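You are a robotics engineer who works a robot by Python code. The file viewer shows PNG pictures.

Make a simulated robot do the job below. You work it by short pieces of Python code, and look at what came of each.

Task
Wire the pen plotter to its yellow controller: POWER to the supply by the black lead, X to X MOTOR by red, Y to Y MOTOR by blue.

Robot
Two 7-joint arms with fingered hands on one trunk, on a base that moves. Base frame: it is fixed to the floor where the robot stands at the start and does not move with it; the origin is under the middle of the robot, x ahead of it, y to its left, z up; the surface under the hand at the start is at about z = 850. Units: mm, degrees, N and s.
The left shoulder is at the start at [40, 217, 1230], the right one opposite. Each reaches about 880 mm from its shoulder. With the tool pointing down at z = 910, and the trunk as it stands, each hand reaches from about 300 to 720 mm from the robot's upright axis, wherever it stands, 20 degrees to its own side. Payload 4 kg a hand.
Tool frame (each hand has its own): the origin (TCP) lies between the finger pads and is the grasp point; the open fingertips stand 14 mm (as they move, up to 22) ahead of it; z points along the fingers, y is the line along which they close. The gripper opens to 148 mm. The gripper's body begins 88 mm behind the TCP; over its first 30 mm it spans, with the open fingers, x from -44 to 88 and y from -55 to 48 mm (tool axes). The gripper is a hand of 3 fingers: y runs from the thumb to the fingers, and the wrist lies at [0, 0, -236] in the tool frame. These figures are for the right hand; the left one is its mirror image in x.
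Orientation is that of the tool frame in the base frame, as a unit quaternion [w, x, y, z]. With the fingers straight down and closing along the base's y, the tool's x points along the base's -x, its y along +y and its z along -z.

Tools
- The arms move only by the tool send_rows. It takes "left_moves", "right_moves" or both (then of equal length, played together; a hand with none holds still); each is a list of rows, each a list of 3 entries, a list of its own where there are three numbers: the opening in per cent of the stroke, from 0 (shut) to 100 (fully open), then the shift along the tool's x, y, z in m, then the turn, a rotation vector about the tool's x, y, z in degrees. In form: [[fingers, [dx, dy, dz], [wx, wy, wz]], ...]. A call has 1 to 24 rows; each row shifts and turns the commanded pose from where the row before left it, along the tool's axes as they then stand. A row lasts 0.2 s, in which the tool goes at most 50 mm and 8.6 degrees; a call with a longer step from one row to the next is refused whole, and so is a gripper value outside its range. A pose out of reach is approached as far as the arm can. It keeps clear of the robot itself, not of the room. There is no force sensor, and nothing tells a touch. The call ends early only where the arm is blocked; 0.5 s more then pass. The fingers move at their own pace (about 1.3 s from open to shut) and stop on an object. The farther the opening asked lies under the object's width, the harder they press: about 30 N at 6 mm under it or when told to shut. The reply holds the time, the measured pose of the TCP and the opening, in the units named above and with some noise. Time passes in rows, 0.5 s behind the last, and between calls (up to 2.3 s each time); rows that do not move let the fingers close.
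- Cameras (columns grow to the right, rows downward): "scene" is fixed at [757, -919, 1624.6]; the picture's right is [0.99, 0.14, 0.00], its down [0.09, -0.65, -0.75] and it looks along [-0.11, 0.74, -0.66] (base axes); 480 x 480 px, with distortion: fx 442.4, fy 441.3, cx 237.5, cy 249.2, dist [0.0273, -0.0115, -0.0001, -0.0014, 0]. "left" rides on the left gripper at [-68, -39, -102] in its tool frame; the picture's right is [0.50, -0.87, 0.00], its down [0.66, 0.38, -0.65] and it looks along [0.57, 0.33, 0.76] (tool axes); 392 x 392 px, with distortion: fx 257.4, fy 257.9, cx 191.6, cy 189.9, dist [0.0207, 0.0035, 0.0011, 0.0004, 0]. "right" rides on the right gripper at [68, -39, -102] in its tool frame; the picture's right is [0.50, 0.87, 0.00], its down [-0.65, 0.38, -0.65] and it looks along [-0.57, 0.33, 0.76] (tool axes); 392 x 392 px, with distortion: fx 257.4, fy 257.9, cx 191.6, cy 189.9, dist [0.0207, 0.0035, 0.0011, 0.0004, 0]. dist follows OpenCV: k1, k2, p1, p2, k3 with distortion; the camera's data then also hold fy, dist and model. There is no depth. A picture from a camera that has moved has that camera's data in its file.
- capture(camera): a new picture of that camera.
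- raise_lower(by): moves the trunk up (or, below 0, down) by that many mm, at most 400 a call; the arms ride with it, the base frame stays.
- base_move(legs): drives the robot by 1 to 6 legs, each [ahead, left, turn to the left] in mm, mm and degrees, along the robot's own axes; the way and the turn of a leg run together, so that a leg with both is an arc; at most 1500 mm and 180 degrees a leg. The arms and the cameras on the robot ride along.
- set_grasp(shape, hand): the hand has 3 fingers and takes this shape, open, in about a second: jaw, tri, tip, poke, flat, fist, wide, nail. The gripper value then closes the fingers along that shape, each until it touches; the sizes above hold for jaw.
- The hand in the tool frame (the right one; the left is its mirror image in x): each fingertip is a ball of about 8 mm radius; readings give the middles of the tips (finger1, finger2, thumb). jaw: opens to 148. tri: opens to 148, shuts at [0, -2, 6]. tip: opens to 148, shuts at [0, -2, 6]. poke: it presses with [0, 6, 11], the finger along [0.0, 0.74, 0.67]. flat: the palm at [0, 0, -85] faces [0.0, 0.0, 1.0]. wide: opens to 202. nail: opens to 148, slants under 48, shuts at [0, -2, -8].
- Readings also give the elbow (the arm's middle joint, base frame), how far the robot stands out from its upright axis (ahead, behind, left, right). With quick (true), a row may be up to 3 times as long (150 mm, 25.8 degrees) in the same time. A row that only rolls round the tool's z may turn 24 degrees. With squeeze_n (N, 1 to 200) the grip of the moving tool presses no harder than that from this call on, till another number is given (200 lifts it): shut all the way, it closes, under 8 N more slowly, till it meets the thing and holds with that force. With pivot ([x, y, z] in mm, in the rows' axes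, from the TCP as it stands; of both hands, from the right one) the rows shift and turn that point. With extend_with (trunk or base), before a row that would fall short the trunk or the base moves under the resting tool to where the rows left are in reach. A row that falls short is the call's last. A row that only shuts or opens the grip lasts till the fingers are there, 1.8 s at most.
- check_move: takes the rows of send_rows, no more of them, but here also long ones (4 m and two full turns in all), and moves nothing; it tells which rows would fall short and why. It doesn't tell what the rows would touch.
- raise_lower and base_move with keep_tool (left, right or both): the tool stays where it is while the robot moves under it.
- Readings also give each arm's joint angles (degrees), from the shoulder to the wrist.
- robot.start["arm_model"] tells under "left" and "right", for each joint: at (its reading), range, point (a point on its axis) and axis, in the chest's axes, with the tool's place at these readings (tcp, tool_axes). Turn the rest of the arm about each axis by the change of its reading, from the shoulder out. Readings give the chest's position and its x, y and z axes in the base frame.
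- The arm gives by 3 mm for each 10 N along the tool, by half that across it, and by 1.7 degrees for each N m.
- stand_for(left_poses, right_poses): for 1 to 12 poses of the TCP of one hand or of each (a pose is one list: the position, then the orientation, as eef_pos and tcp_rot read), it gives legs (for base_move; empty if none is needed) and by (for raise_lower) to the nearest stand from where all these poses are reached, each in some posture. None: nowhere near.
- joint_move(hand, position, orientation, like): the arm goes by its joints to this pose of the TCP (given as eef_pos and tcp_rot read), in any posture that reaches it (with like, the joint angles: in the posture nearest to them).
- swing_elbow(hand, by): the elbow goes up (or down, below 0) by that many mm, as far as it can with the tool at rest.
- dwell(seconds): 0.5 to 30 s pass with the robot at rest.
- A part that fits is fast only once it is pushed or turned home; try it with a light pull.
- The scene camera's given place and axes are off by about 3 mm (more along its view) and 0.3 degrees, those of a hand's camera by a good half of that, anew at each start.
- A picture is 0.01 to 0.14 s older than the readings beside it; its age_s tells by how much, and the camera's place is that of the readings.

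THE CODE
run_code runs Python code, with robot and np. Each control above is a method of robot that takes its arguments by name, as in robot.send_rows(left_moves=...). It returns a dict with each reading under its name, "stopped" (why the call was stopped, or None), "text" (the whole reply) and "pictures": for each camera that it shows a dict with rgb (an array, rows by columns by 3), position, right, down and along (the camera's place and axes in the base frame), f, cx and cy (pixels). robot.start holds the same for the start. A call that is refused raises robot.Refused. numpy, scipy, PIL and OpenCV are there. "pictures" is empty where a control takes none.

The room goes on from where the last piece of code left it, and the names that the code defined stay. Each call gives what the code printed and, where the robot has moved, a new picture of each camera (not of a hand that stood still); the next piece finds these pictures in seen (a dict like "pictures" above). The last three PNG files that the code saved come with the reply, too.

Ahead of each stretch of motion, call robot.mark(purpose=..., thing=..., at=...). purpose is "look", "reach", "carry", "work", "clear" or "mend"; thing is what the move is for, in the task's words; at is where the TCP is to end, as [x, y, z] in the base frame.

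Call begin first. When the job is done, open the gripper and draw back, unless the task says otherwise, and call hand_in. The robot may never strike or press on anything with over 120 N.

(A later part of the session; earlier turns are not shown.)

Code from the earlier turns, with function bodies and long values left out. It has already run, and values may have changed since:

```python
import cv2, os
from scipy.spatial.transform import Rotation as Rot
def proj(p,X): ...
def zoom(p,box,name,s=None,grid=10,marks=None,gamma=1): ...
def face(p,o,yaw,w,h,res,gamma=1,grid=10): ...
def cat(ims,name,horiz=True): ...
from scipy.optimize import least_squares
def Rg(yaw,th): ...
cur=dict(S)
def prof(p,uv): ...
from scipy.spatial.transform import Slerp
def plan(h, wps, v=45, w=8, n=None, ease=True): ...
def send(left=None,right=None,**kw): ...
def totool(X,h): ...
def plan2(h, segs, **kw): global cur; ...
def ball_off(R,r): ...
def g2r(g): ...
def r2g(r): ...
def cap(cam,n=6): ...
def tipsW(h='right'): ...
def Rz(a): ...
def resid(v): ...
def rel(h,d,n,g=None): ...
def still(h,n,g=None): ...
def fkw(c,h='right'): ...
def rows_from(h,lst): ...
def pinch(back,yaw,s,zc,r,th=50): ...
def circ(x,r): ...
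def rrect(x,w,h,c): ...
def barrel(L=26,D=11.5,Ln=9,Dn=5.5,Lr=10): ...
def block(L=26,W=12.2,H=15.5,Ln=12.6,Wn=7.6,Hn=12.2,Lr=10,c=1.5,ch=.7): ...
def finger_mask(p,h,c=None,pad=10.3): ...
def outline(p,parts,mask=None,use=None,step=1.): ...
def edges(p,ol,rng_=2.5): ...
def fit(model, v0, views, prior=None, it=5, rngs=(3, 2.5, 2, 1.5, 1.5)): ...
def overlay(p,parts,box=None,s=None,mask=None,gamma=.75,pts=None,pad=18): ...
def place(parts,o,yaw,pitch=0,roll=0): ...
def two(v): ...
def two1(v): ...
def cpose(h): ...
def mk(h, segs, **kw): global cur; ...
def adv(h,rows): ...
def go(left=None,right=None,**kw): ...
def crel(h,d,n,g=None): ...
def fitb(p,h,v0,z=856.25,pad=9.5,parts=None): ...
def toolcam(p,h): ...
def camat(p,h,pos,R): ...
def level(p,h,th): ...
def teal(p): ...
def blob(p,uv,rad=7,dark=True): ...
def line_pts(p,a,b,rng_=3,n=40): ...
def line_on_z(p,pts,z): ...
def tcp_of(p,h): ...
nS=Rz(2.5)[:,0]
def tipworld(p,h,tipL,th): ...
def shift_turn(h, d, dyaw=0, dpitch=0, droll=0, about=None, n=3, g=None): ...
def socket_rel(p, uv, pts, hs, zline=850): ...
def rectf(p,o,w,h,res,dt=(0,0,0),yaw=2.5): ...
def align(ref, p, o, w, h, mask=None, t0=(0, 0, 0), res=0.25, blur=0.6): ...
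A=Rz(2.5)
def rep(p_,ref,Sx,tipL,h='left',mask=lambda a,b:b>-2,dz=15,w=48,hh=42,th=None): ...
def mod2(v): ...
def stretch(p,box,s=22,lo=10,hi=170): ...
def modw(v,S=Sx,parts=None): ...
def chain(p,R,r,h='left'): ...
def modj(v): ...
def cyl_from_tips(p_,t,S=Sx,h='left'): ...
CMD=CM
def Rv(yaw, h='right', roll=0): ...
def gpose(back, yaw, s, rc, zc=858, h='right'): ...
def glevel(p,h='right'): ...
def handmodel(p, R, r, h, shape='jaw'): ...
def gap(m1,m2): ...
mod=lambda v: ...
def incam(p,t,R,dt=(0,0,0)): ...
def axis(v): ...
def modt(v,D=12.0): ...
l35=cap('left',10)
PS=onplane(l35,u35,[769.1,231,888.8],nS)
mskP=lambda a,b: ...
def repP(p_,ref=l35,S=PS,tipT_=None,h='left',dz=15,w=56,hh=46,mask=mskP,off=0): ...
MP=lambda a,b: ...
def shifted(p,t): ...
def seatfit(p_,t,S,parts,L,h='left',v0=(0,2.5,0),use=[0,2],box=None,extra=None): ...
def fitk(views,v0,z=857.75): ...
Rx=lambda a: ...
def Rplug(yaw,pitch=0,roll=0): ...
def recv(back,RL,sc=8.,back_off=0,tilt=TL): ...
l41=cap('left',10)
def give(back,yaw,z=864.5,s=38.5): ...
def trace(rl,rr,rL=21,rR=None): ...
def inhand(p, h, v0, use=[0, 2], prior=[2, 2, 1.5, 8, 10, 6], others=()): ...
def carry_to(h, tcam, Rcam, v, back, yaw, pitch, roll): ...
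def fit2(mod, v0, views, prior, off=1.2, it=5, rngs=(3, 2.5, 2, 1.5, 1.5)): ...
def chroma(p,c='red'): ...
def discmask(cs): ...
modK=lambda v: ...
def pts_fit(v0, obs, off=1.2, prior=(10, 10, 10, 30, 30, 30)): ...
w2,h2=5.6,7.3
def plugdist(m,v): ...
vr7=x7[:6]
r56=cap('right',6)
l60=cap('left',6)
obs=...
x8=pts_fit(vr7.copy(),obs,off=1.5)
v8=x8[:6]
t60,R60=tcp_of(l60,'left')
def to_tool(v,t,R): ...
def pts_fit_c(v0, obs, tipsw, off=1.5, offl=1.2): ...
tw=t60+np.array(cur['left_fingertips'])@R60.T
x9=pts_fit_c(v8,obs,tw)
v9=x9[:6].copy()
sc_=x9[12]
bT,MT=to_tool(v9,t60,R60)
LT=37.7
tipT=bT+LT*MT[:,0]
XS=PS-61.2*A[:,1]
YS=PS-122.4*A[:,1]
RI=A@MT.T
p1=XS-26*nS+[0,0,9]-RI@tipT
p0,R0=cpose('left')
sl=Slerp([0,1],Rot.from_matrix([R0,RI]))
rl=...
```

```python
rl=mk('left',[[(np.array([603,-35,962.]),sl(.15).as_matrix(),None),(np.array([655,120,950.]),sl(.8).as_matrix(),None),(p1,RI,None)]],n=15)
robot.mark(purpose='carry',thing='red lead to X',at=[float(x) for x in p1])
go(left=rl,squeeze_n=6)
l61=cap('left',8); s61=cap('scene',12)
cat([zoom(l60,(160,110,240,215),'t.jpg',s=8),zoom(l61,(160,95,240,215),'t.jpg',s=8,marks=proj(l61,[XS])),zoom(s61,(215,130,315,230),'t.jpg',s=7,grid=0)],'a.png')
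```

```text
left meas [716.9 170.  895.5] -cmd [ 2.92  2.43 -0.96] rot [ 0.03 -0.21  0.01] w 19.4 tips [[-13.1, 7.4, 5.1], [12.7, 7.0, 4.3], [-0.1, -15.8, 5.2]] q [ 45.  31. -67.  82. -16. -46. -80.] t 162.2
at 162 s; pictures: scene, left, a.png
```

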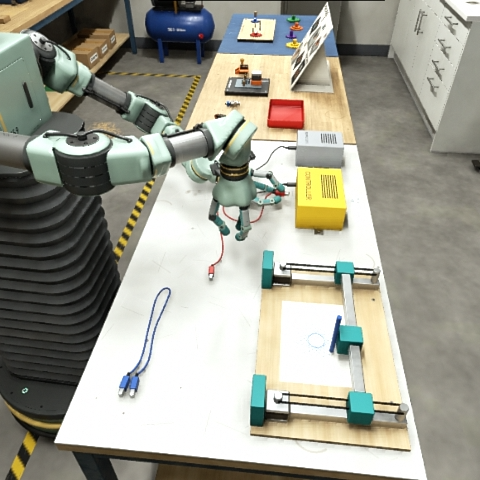

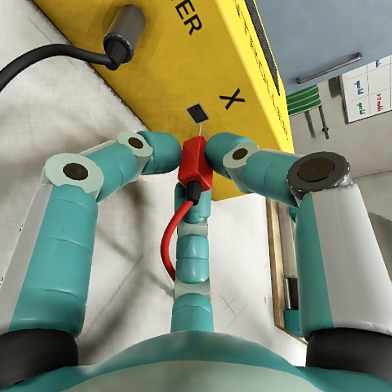

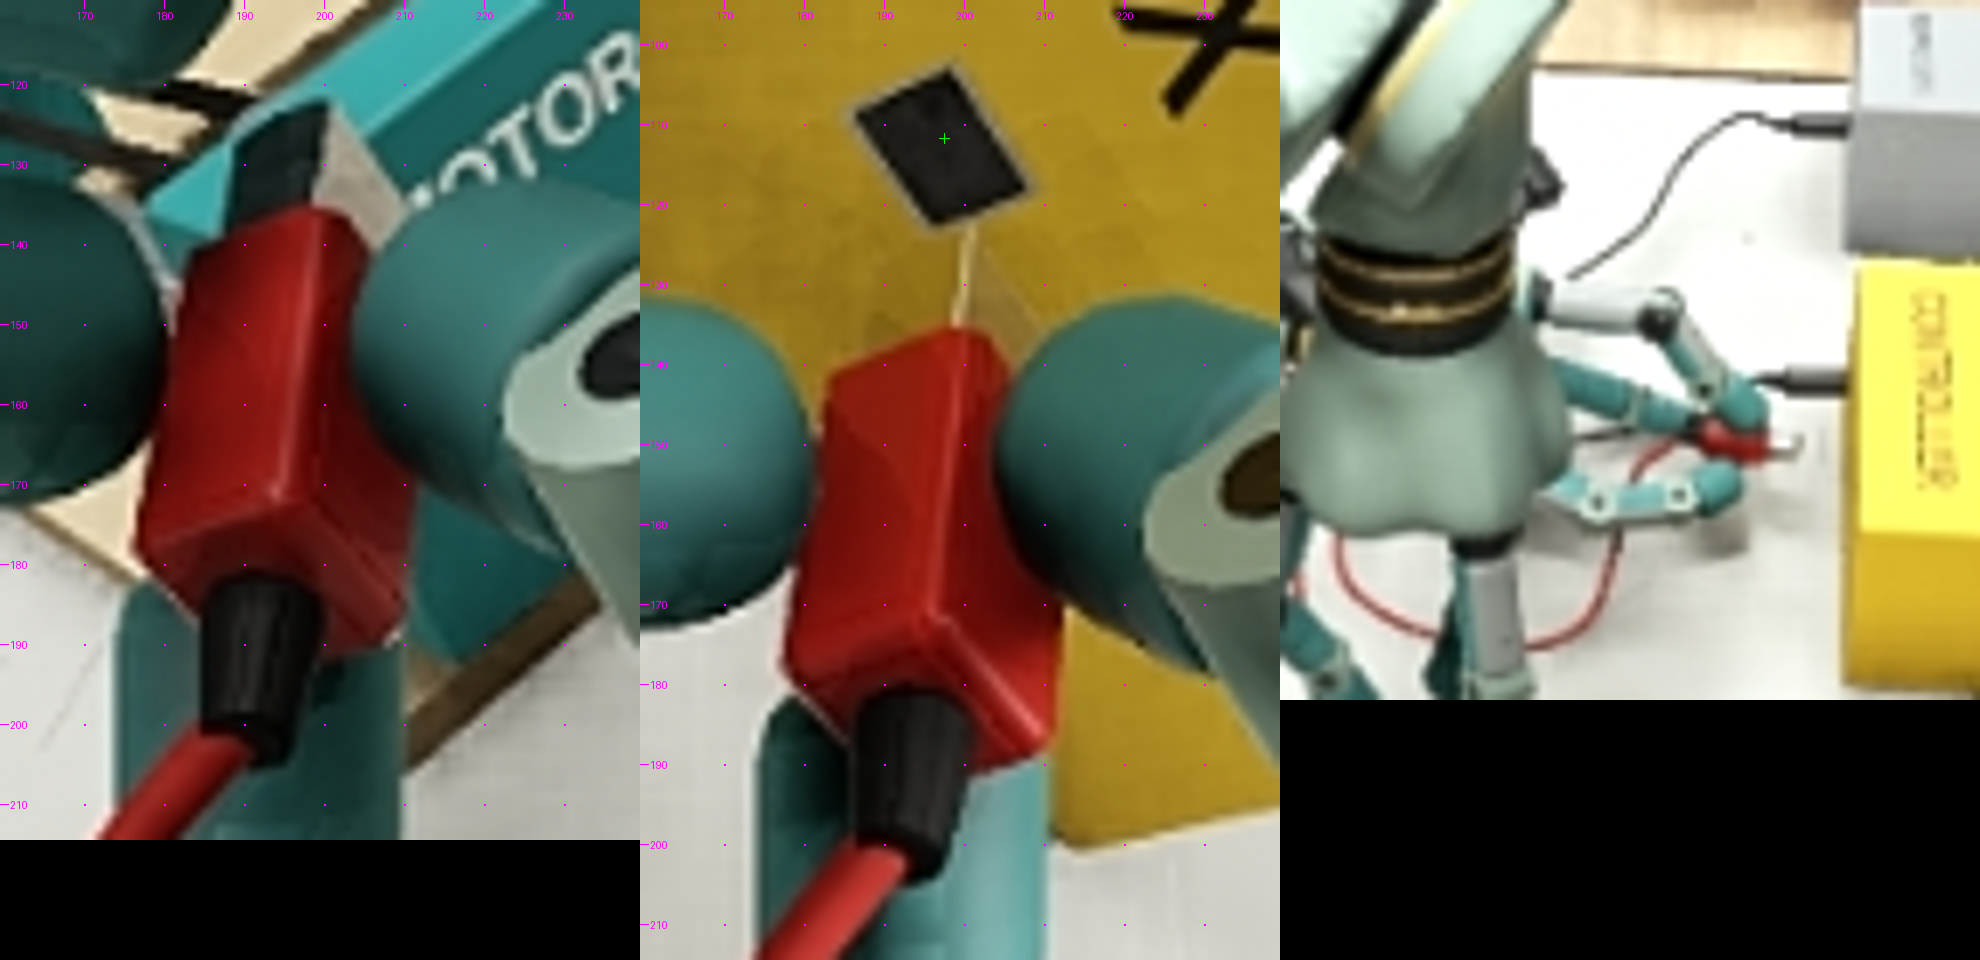

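```python
def facemask(p,o,w,h,res=.25,t=(0,0,0),extra=None):
    m=teal(p)|(cv2.dilate(((p['rgb'][...,0].astype(int)-p['rgb'][...,1])>45).astype(np.uint8),np.ones((7,7),np.uint8)))
    q=dict(p); q['rgb']=np.repeat((1-m)[...,None].astype(np.float32),3,2); return rectf(q,o,w,h,res,t)>.99
# l41 against l35
o=PS-60*A[:,1]+[0,0,0]
t41c,c=align(l35,l41,o,200,84,lambda a,b:(((a>-98)&(a<-42)&(b>15)&(b<41))|((a>52)&(a<76)&(abs(b)<8))|((a>-100)&(a<-85)&(b>-40)&(b<41))|((a>25)&(a<100)&(b<-30))),res=.4); print(t41c,c)
l41c=shifted(l41,t41c)
def quad(p,S,w=13.4,h=9.2,t=(0,0,0),sign=1):
    # the dark opening of a flat socket: centre, width, height, roll
    def mod(v):
        c,s=np.cos(np.radians(v[4])),np.sin(np.radians(v[4])); pts=np.array([[a*v[2]/2,b*v[3]/2] for a,b in((-1,-1),(1,-1),(1,1),(-1,1))])@np.array([[c,s],[-s,c]])
        return [np.array([S+A@[0,v[0]+a,v[1]+b] for a,b in pts])]
    q=shifted(p,np.array(t)); q['rgb']=np.repeat(p['rgb'].astype(float).mean(2)[...,None],3,2)
    v,sd,e=fit(mod,[0,0,w,h,0],[(q,None,None)],rngs=(3,2,1.5,1.5,1.5)); print('socket',v,sd,e); return S+A@[0,v[0],v[1]],v
XS,_=quad(l41c,XS); YS,_=quad(l41c,YS); print(XS,YS)
t61c,c=align(l41c,l61,XS+[0,0,14]+10*A[:,1],70,56,lambda a,b:((b>-10)&(a<20)&(a>-12))|((b>2)&(a<0))|((abs(a-10)<10)&(b>-18.5)),res=.25); print(t61c,c)
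X61,_=quad(l61,XS,t=t61c)
t61,R61=tcp_of(l61,'left'); print('socket from tip',A.T@(X61-(t61+t61c+R61@tipT)))
cat([face(l41c,XS+[0,0,14]+10*A[:,1],2.5,70,56,.1),face(shifted(l61,t61c),XS+[0,0,14]+10*A[:,1],2.5,70,56,.1)],'a.png')
```

```text
[-1.14  0.88 -0.41] 0.83000636
socket [-0.36  0.24 13.1   9.04  0.51] [0.16 0.13 0.31 0.25 1.72] (40, 0.1368272746515262)
socket [-0.66  0.39 13.19  9.06  1.49] [0.23 0.17 0.46 0.35 2.45] (33, 0.21773395219691186)
[771.78 169.59 889.07] [774.46 108.14 889.21]
[-0.69  1.23  1.42] 0.97385085
socket [ 0.06 -0.02 12.87  8.97 -0.1 ] [0.08 0.06 0.15 0.12 0.83] (63, 0.14078214135772177)
socket from tip [22.97 -4.13 -6.65]
at 162 s; pictures: a.png
```

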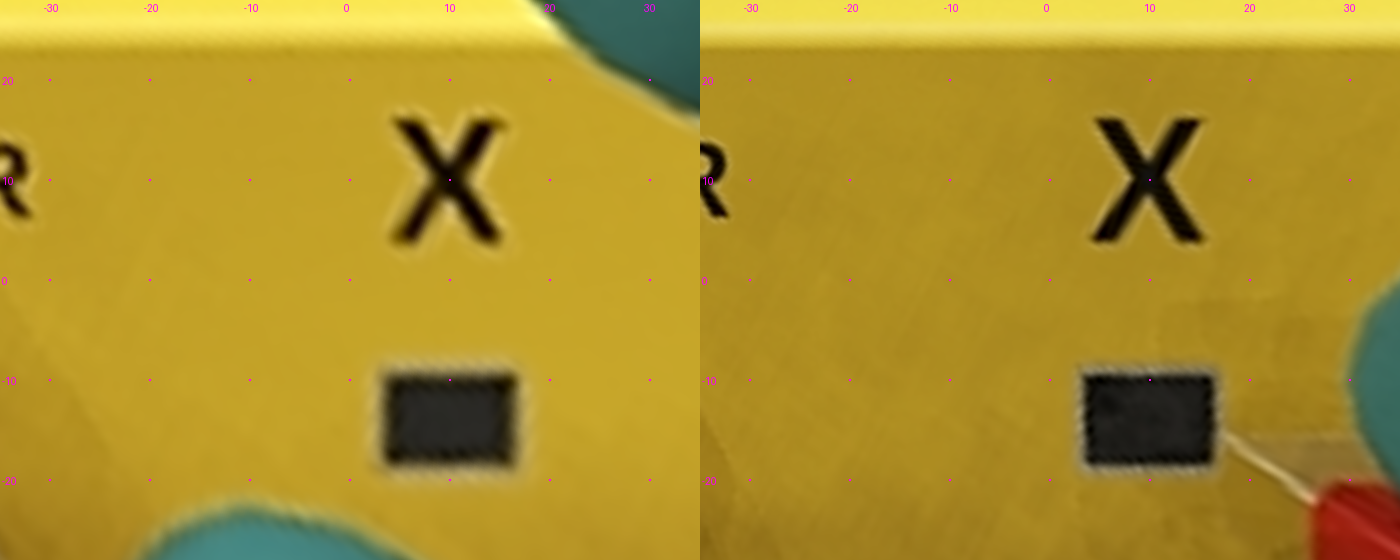

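```python
tipT=tipT+[.2,-.3,0]
d=A@[20,-3.9,-6.9]
robot.mark(purpose='carry',thing='red lead to X',at=[float(x) for x in CMD['left'][0]+d])
go(left=mk('left',[[(CMD['left'][0]+d,None,None)]],n=3),squeeze_n=6)
l62=cap('left',8); s62=cap('scene',16)
l61c=shifted(l61,t61c)
MX=lambda a,b:((b>-6)&(a<17)&(a>-12))|((b>2)&(a<0))
def repX(p_,ref=l61c,S=XS,mask=MX,h='left',t0=(0,0,0)):
    t,c=align(ref,p_,S+[0,0,14]+10*A[:,1],70,56,mask,t0=t0); tp,R_=tcp_of(p_,h); o=A.T@(S-t-tp-R_@tipT)
    print('shift',t,round(c,3),'socket from the tip as held (in,left,up)',o); return t,o
t,o=repX(l62)
def rectpts(S,w,h): return np.array([S+A@[0,a*w/2,b*h/2] for a,b in((-1,-1),(1,-1),(1,1),(-1,1))])
lt=toolcam(l62,'left'); nose=np.array([tipT+MT@[-1.2,a*5.8,b*3.6] for a,b in((-1,-1),(1,-1),(1,1),(-1,1))])
cat([overlay(shifted(l62,t),[rectpts(XS,12.9,9)],s=14,box=(170,105,235,170),gamma=.9,pts=proj(lt,nose)),zoom(s62,(270,170,310,220),'t.jpg',s=16,grid=5)],'a.png')
```

```text
left meas [735.1 164.5 887.8] -cmd [ 0.97 -0.04 -1.76] rot [ 0.15 -0.1   0.  ] w 19.5 tips [[-13.1, 7.4, 5.1], [12.7, 7.0, 4.3], [-0.1, -15.8, 5.2]] q [ 46.  28. -68.  76. -18. -42. -79.] t 163.2
shift [-1.49  2.26  1.59] 0.987 socket from the tip as held (in,left,up) [ 5.66  1.32 -0.28]
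at 163 s; pictures: scene, left, a.png
```

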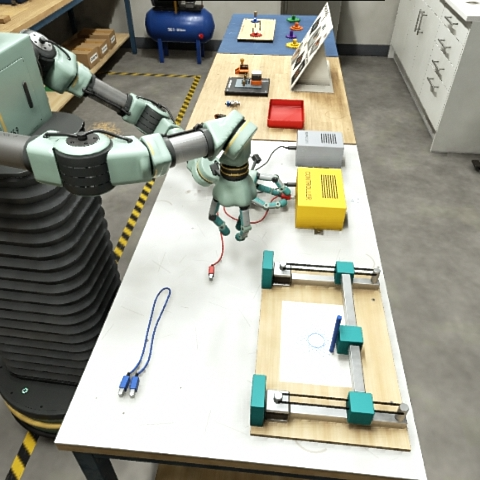

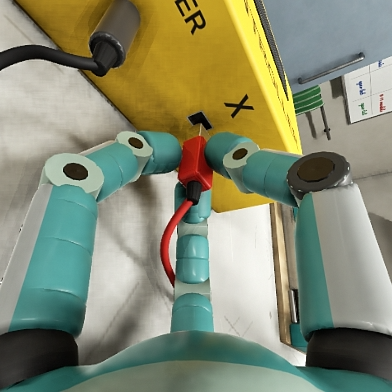

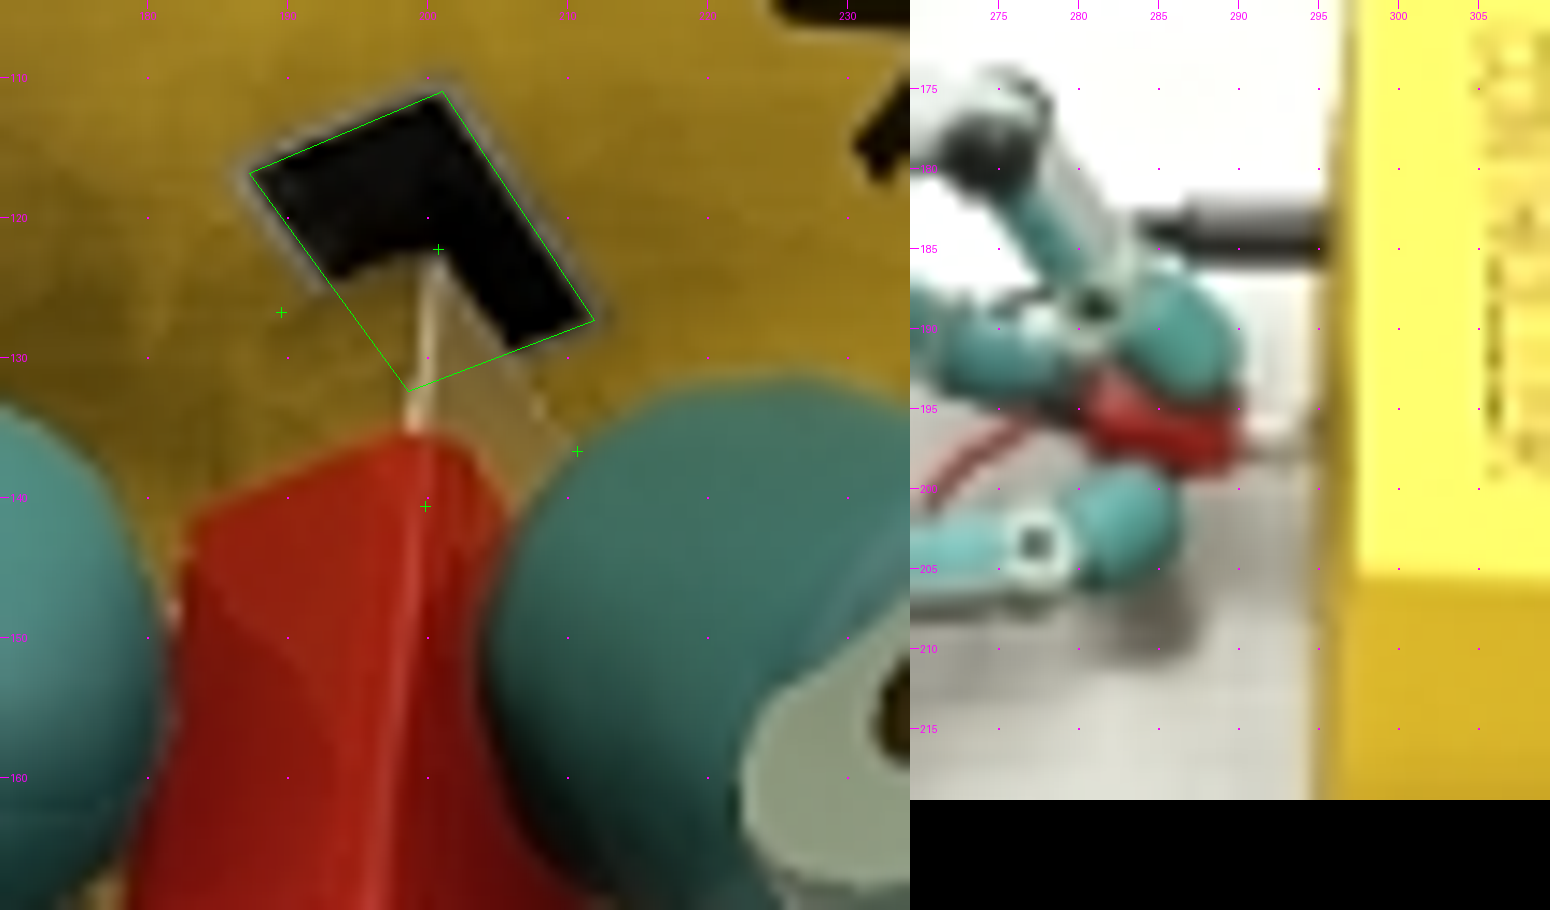

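```python
robot.mark(purpose='work',thing='red plug into X',at=[float(x) for x in CMD['left'][0]+A@[18,1.3,-.3]])
go(left=crel('left',A@[2,1.3,-.3],1)+crel('left',A@[7.5,0,0],3),squeeze_n=6)
l63=cap('left',8); s63=cap('scene',16)
t,o=repX(l63)
cat([overlay(shifted(l63,t),[rectpts(XS,12.9,9)],s=9,box=(165,105,235,210),gamma=.9,pts=proj(lt,nose)),zoom(l62,(165,105,235,210),'t.jpg',s=9,gamma=.9),zoom(s63,(270,170,310,220),'t.jpg',s=16,grid=5)],'a.png')
```

```text
left meas [741.  167.8 887.2] -cmd [-2.56  1.54 -2.06] rot [ 0.15 -0.1   0.  ] w 19.2 tips [[-13.0, 8.7, 4.7], [12.0, 6.8, 3.3], [-0.8, -15.4, 5.1]] q [ 47.  27. -68.  74. -19. -41. -79.] t 164.4
shift [-0.45  1.16  1.46] 0.984 socket from the tip as held (in,left,up) [-1.01 -0.71 -0.39]
at 164 s; pictures: scene, left, a.png
```

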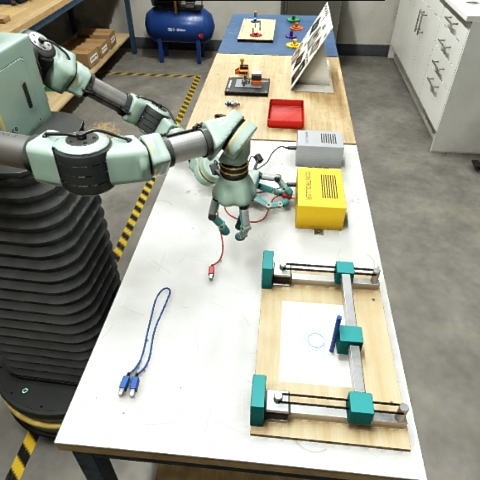

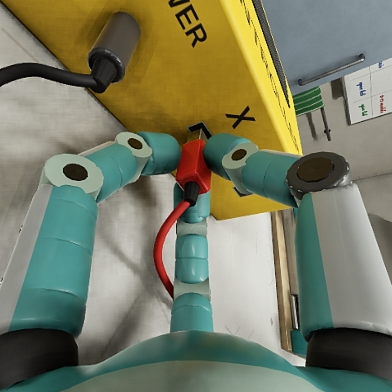

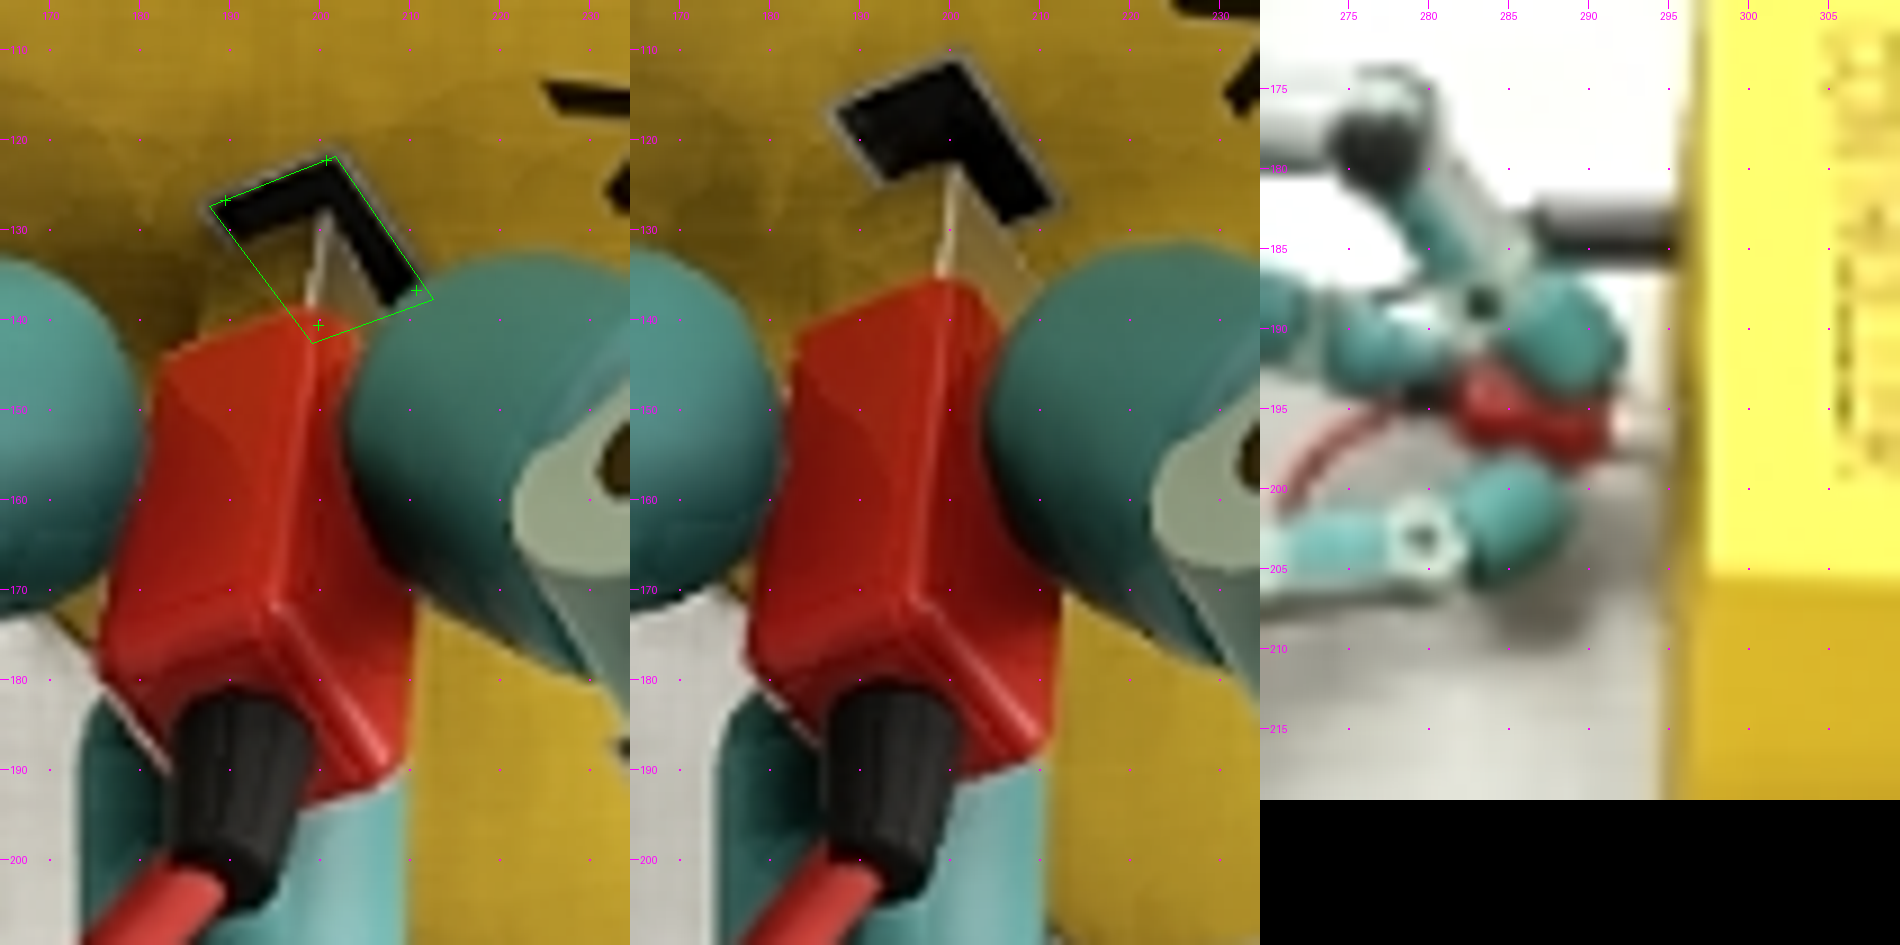

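```python
def corners_fit(p,pix,S,gap0,gsd=1.0,tipsw=None,s=.941):
    # plug pose in the socket's axes from corners seen by the left camera
    Xs={'bTL':[.4,7.3,5.6],'fTL':[26.5,7.3,5.6],'bBL':[.4,7.3,-5.6],'fBL':[26.5,7.3,-5.6],'bTR':[.4,-7.3,5.6],'rel':[-10,0,0],'nTL':[38.5,6,3.6],'nBL':[38.5,6,-3.6]}
    def P(v): R=A@Rplug(*v[3:6]); return S+A@v[:3]-25.3*R[:,0],R
    def f(v):
        b,R=P(v); o=[]
        for k,u in pix.items(): o+=list((proj(p,[b+s*R@np.array(Xs[k],float)])[0]-u)/(1.2 if k=='rel' else .7))
        o+=[(v[0]+gap0)/gsd]
        if tipsw is not None:
            T=(tipsw-b)@R; c=np.array([7.2,5.5])*s
            o+=list(np.array([np.hypot(T[0,1]-c[0],T[0,2]+c[1])-7.9,np.hypot(T[1,1]+c[0],T[1,2]+c[1])-7.9,T[2,2]-6*s-7.3])/.8)
        return np.array(o)
    r=least_squares(f,[-gap0,0,0,0,0,0]); b,R=P(r.x); print('body front (in,left,up), yaw,pitch,roll',r.x,'sd',np.sqrt(np.diag(np.linalg.inv(r.jac.T@r.jac))),'tip',A.T@(b+LT*R[:,0]-S),'res',r.fun.round(1)); return b,R
q63=shifted(l63,t); tp,R_=tcp_of(q63,'left'); tw63=tp+np.array(cur['left_fingertips'])@R_.T
pix63={'bTL':(195,171.7),'fTL':(199.3,138.7),'bBL':(175.3,178.7),'fBL':(183,143.7),'bTR':(208,190.3),'rel':(189.3,201.7),'nTL':(200.8,127.5)}
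corners_fit(q63,pix63,XS,14.1); corners_fit(q63,pix63,XS,14.1,gsd=10,tipsw=tw63)
t62,_=repX(l62); q62=shifted(l62,t62)
pix62={'bTL':(196,171.2),'fTL':(199.7,135.5),'bBL':(177.3,177.5),'fBL':(183.5,141.3),'bTR':(209.7,187.5),'rel':(191.3,200.5),'nTL':(200.8,122.7)}
corners_fit(q62,pix62,XS,18.3)
zoom(l63,(180,115,218,150),'a.png',s=24,gamma=.6,grid=5)
```

```text
body front (in,left,up), yaw,pitch,roll [-13.56   0.23  -0.25  -5.07  -1.94   1.19] sd [0.82 0.69 0.54 0.79 0.71 1.55] tip [-1.21 -0.87 -0.67] res [-0.4  0.8  1.3 -1.2 -0.3 -0.7 -0.5  0.9  0.5  0.7  0.1 -0.7 -0.7  0.1
  0.5]
body front (in,left,up), yaw,pitch,roll [-13.65   0.33  -0.22  -5.11  -2.03   1.37] sd [0.64 0.52 0.41 0.75 0.69 1.53] tip [-1.31 -0.78 -0.66] res [-0.4  0.7  1.3 -1.3 -0.3 -0.7 -0.6  0.8  0.4  0.7  0.  -0.8 -0.8  0.1
  0.   0.1 -0.8 -0.6]
shift [-1.49  2.26  1.59] 0.987 socket from the tip as held (in,left,up) [ 5.66  1.32 -0.28]
body front (in,left,up), yaw,pitch,roll [-17.77  -1.52   0.07  -0.56  -0.29  -0.55] sd [0.82 0.67 0.53 0.86 0.74 1.64] tip [-5.37 -1.65  0.  ] res [-0.3  0.5  1.  -1.1 -0.5 -0.1 -0.2  0.1  0.5  0.6  0.3 -0.8 -0.6  0.6
  0.5]
at 164 s; pictures: a.png
```

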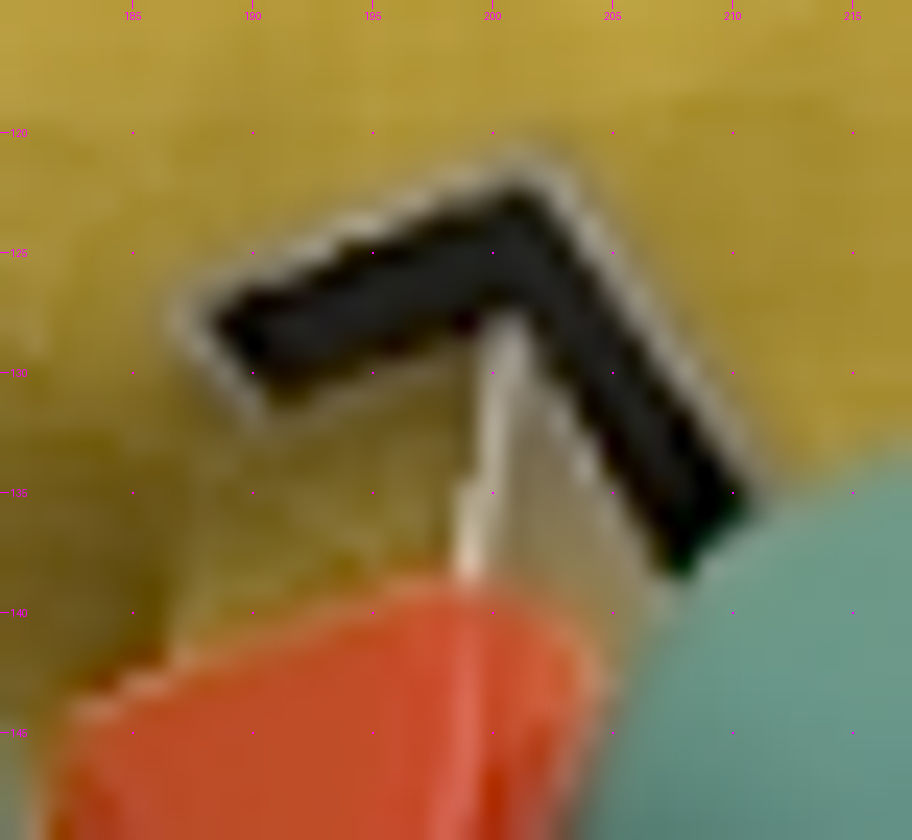

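```python
go(left=crel('left',A@[-4.5,0,.5],2),squeeze_n=6)
l64=cap('left',8); s64=cap('scene',16)
t,o=repX(l64); q64=shifted(l64,t)
cat([overlay(q64,[rectpts(XS,12.9,9)],s=11,box=(165,105,235,210),gamma=.8),zoom(s64,(270,170,310,220),'t.jpg',s=16,grid=5)],'a.png')
```

```text
left meas [741.  166.1 888.9] -cmd [ 1.93  0.04 -0.86] rot [ 0.15 -0.1   0.  ] w 18.7 tips [[-13.0, 8.7, 4.7], [12.0, 6.8, 3.3], [-0.8, -15.4, 5.1]] q [ 47.  28. -68.  75. -18. -42. -79.] t 165.3
shift [-0.2   1.67  0.63] 0.984 socket from the tip as held (in,left,up) [ 0.7   1.13 -0.91]
at 165 s; pictures: scene, a.png
```

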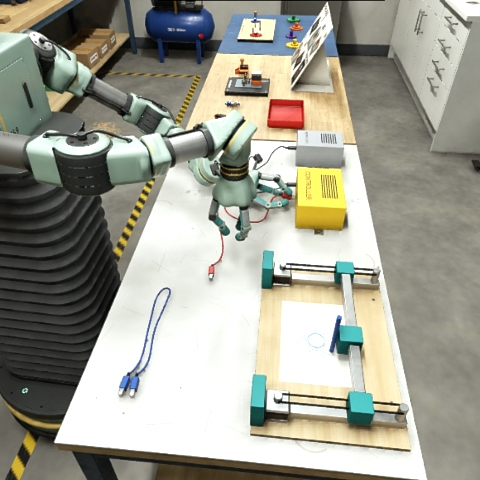

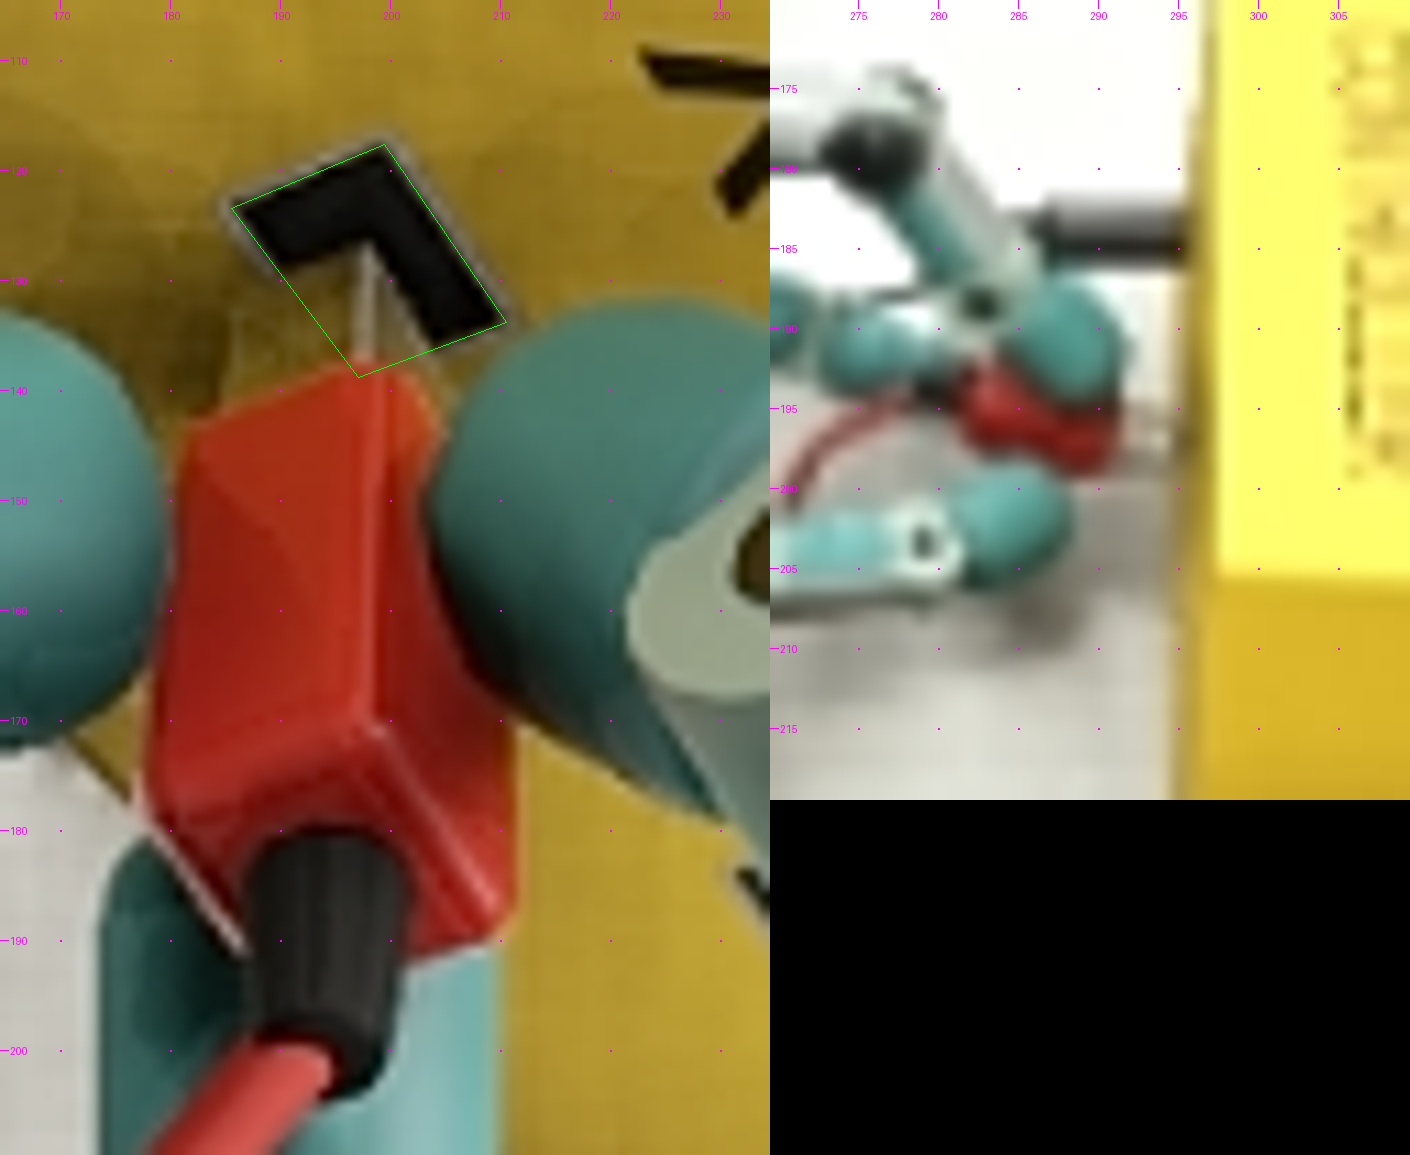

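```python
corners_fit(q63,pix63,XS,12.5,gsd=.3)
tp,R_=tcp_of(q64,'left'); tw64=tp+np.array(cur['left_fingertips'])@R_.T
pix64={'bTL':(198,170.8),'fTL':(199,137.3),'bBL':(178,178),'fBL':(182,143.5),'bTR':(210.3,188.3),'rel':(193.7,199.7),'nTL':(198,126.7)}
corners_fit(q64,pix64,XS,13,gsd=.4); corners_fit(q64,pix64,XS,14,gsd=.4); corners_fit(q64,pix64,XS,14,gsd=10,tipsw=tw64)
cat([face(q63,XS,2.5,30,24,.04,gamma=.7,grid=2),face(q64,XS,2.5,30,24,.04,gamma=.7,grid=2)],'a.png')
cat([zoom(s,(275,185,302,205),'t.jpg',s=22,grid=5,gamma=1.6) for s in (s62,s63,s64)],'b.png')
```

```text
body front (in,left,up), yaw,pitch,roll [-12.5   -0.59  -0.84  -4.5   -1.55   1.21] sd [0.29 0.35 0.33 0.69 0.66 1.58] tip [-0.14 -1.56 -1.18] res [-0.5  1.   1.2 -1.1  0.  -0.7 -0.3  0.9  0.2  0.3  0.1 -0.9 -0.7  0.1
  0. ]
body front (in,left,up), yaw,pitch,roll [-12.98  -2.52  -1.27  -2.43  -5.25   2.57] sd [0.39 0.4  0.36 0.73 0.65 1.58] tip [-0.65 -3.04 -2.41] res [-0.3  0.4  0.4 -0.5  0.1 -0.4 -0.3  0.5  0.2  0.3  0.  -0.4 -0.2 -0.
  0. ]
body front (in,left,up), yaw,pitch,roll [-13.91  -1.81  -0.75  -2.93  -5.56   2.54] sd [0.39 0.4  0.36 0.71 0.64 1.56] tip [-1.59 -2.44 -1.95] res [-0.2  0.2  0.5 -0.6 -0.1 -0.4 -0.5  0.5  0.4  0.7  0.  -0.2 -0.2 -0.
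  0.2]
body front (in,left,up), yaw,pitch,roll [-14.47  -1.34  -0.46  -3.23  -5.78   2.68] sd [0.65 0.53 0.42 0.76 0.66 1.53] tip [-2.15 -2.04 -1.71] res [-0.2  0.   0.5 -0.8 -0.3 -0.5 -0.7  0.4  0.5  0.9 -0.  -0.2 -0.2 -0.
 -0.   0.5 -0.8 -0.5]
at 165 s; pictures: a.png, b.png
```

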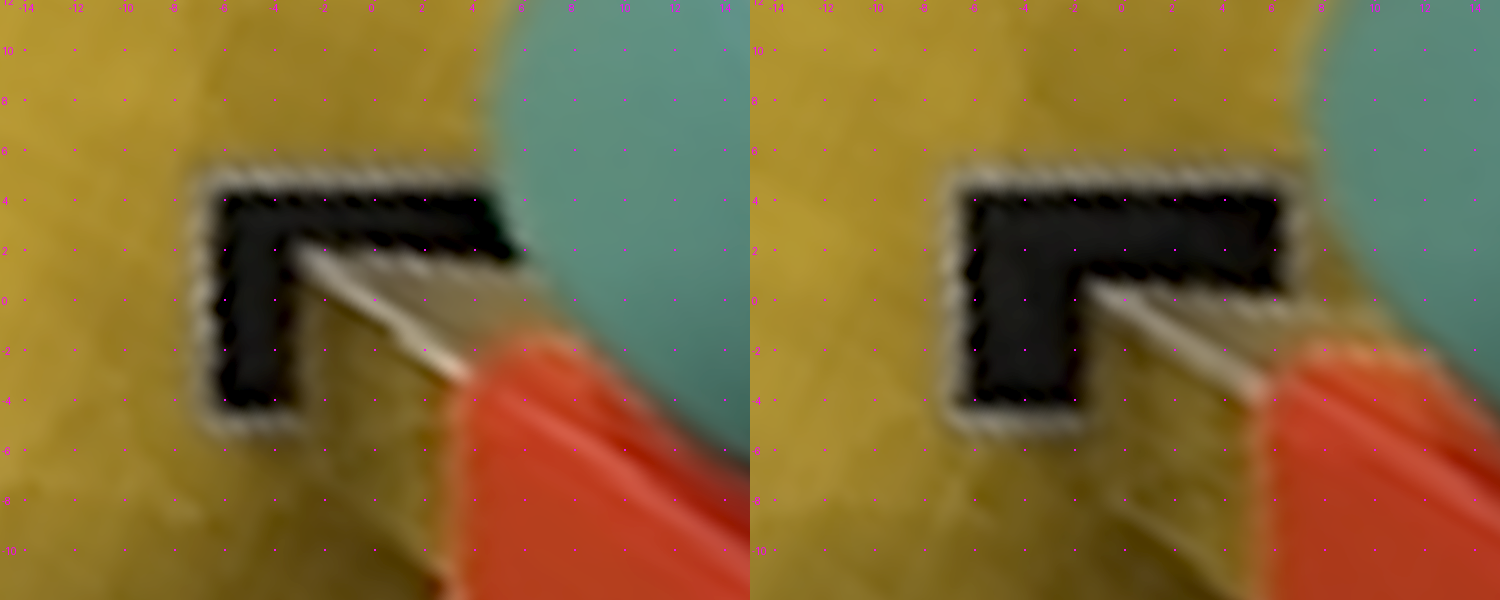

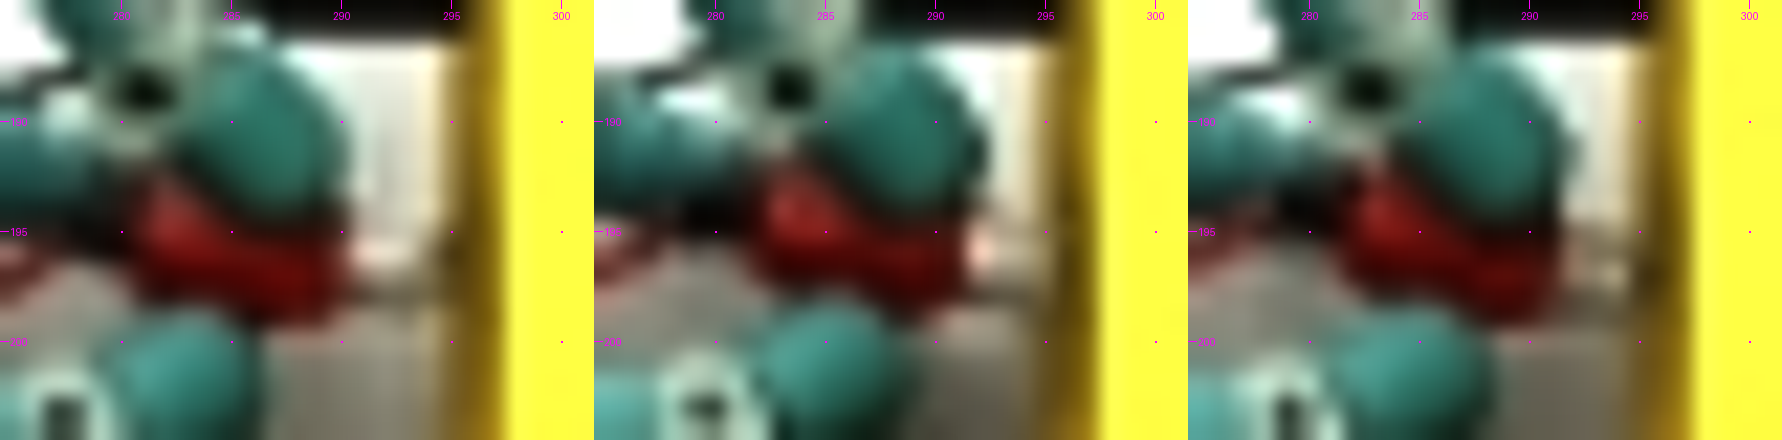

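```python
b,Rk=corners_fit(q64,pix64,XS,13.3,gsd=.3); tp,R_=tcp_of(q64,'left')
bT=R_.T@(b-tp); MT=R_.T@Rk; tipT=bT+LT*MT[:,0]; print(tipT)
rows=shift_turn('left',[-.4,2.8,2.1],dyaw=2.5,dpitch=2.2,droll=-2,about=CMD['left'][1]@tipT,n=2)
go(left=rows,squeeze_n=6)
l65=cap('left',8); s65=cap('scene',16)
t,o=repX(l65); q65=shifted(l65,t)
cat([face(q65,XS,2.5,30,24,.04,gamma=.7,grid=2),zoom(q65,(165,105,235,210),'t.jpg',s=9,gamma=.8),zoom(s65,(275,185,302,205),'t.jpg',s=18,grid=5,gamma=1.6)],'a.png')
```

```text
body front (in,left,up), yaw,pitch,roll [-13.28  -2.29  -1.1   -2.59  -5.35   2.56] sd [0.29 0.35 0.33 0.71 0.64 1.58] tip [-0.95 -2.85 -2.26] res [-0.3  0.4  0.5 -0.5  0.1 -0.4 -0.3  0.5  0.3  0.4  0.  -0.4 -0.2 -0.
  0.1]
[-3.03 -5.4  31.11]
left meas [740.3 167.2 887.4] -cmd [ 1.79 -0.31 -3.17] rot [ 0.25  0.2  -0.02] w 18.1 tips [[-13.0, 8.7, 4.7], [11.5, 7.0, 5.3], [-0.8, -15.4, 5.1]] q [ 44.  26. -64.  74. -24. -43. -75.] t 166.2
shift [-0.28  0.87 -0.61] 0.983 socket from the tip as held (in,left,up) [ 1.34 -0.77  1.69]
at 166 s; pictures: scene, a.png
```

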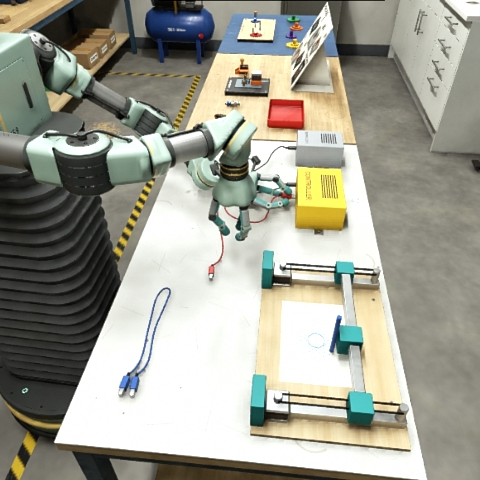

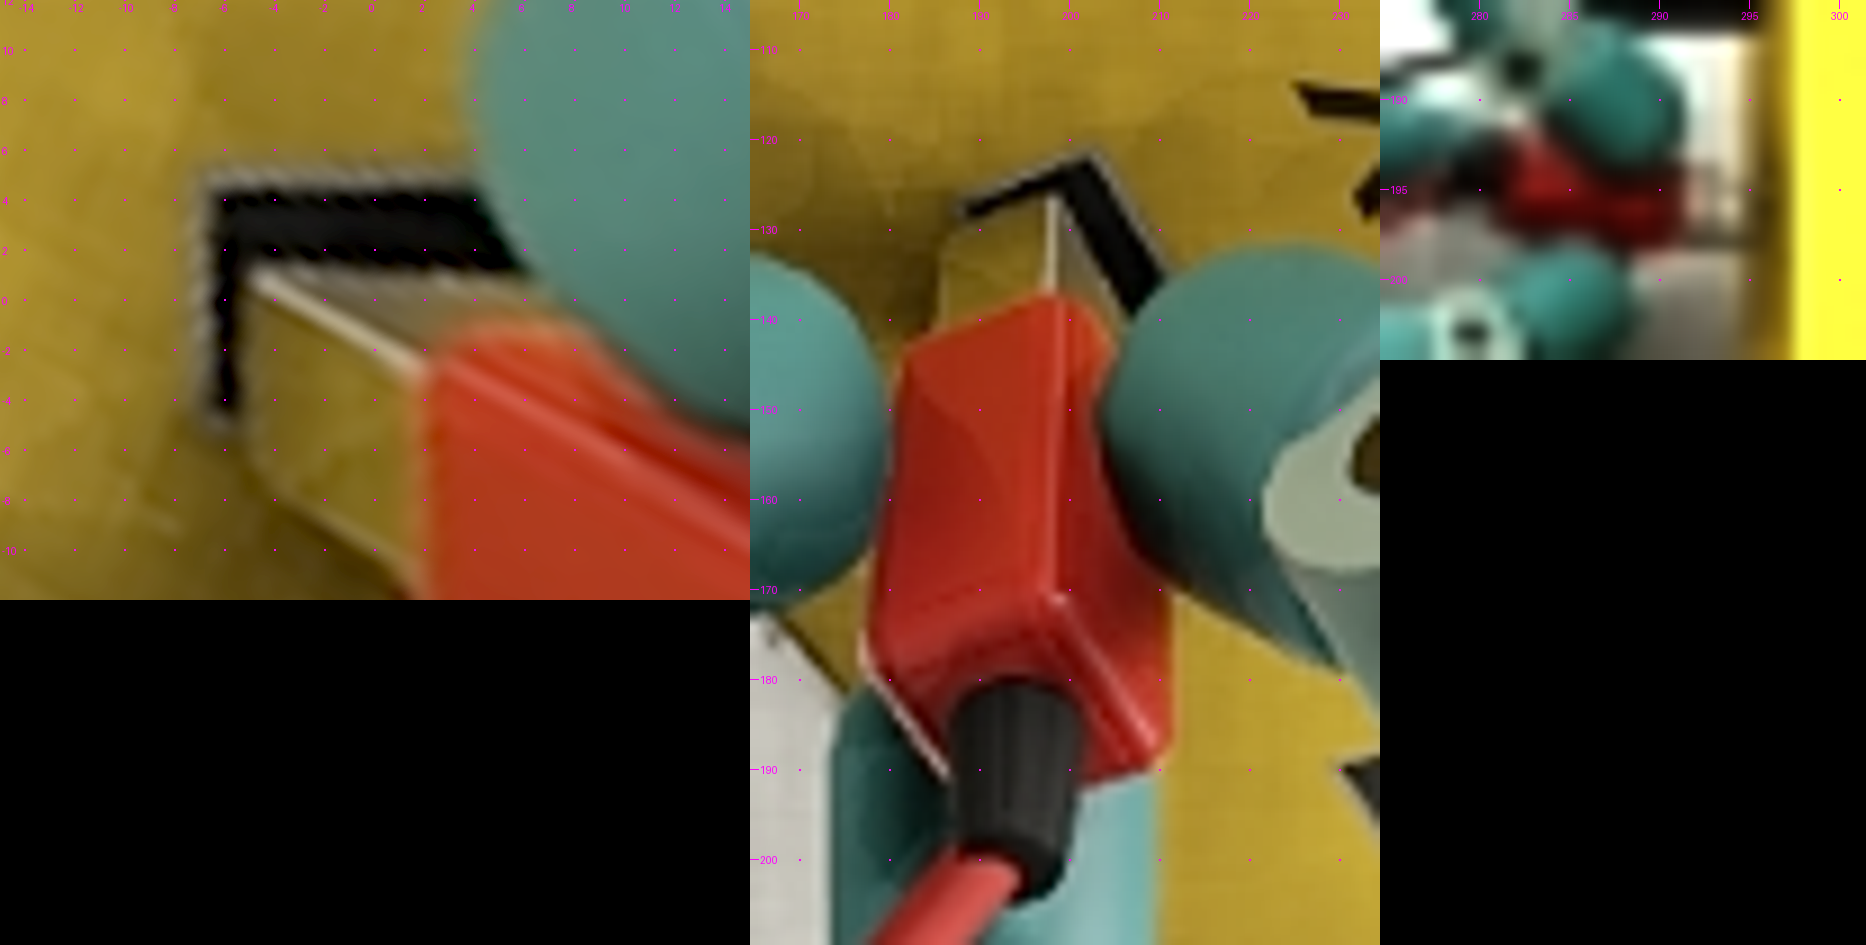

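```python
go(left=crel('left',A@[.3,-.7,1.5],1),squeeze_n=6)
l66=cap('left',8)
t,o=repX(l66); q66=shifted(l66,t)
cat([face(q66,XS,2.5,30,24,.04,gamma=.7,grid=2),zoom(q66,(165,105,235,210),'t.jpg',s=9,gamma=.8)],'a.png')
```

```text
left meas [739.3 165.5 891.1] -cmd [ 0.46 -1.32 -0.97] rot [ 0.29  0.02 -0.07] w 18.1 tips [[-13.0, 8.7, 4.7], [11.5, 7.0, 5.3], [-0.8, -15.4, 5.1]] q [ 44.  26. -64.  75. -23. -44. -75.] t 166.7
shift [-1.67  1.29  0.18] 0.982 socket from the tip as held (in,left,up) [ 1.87  0.73 -0.3 ]
at 167 s; pictures: scene, a.png
```

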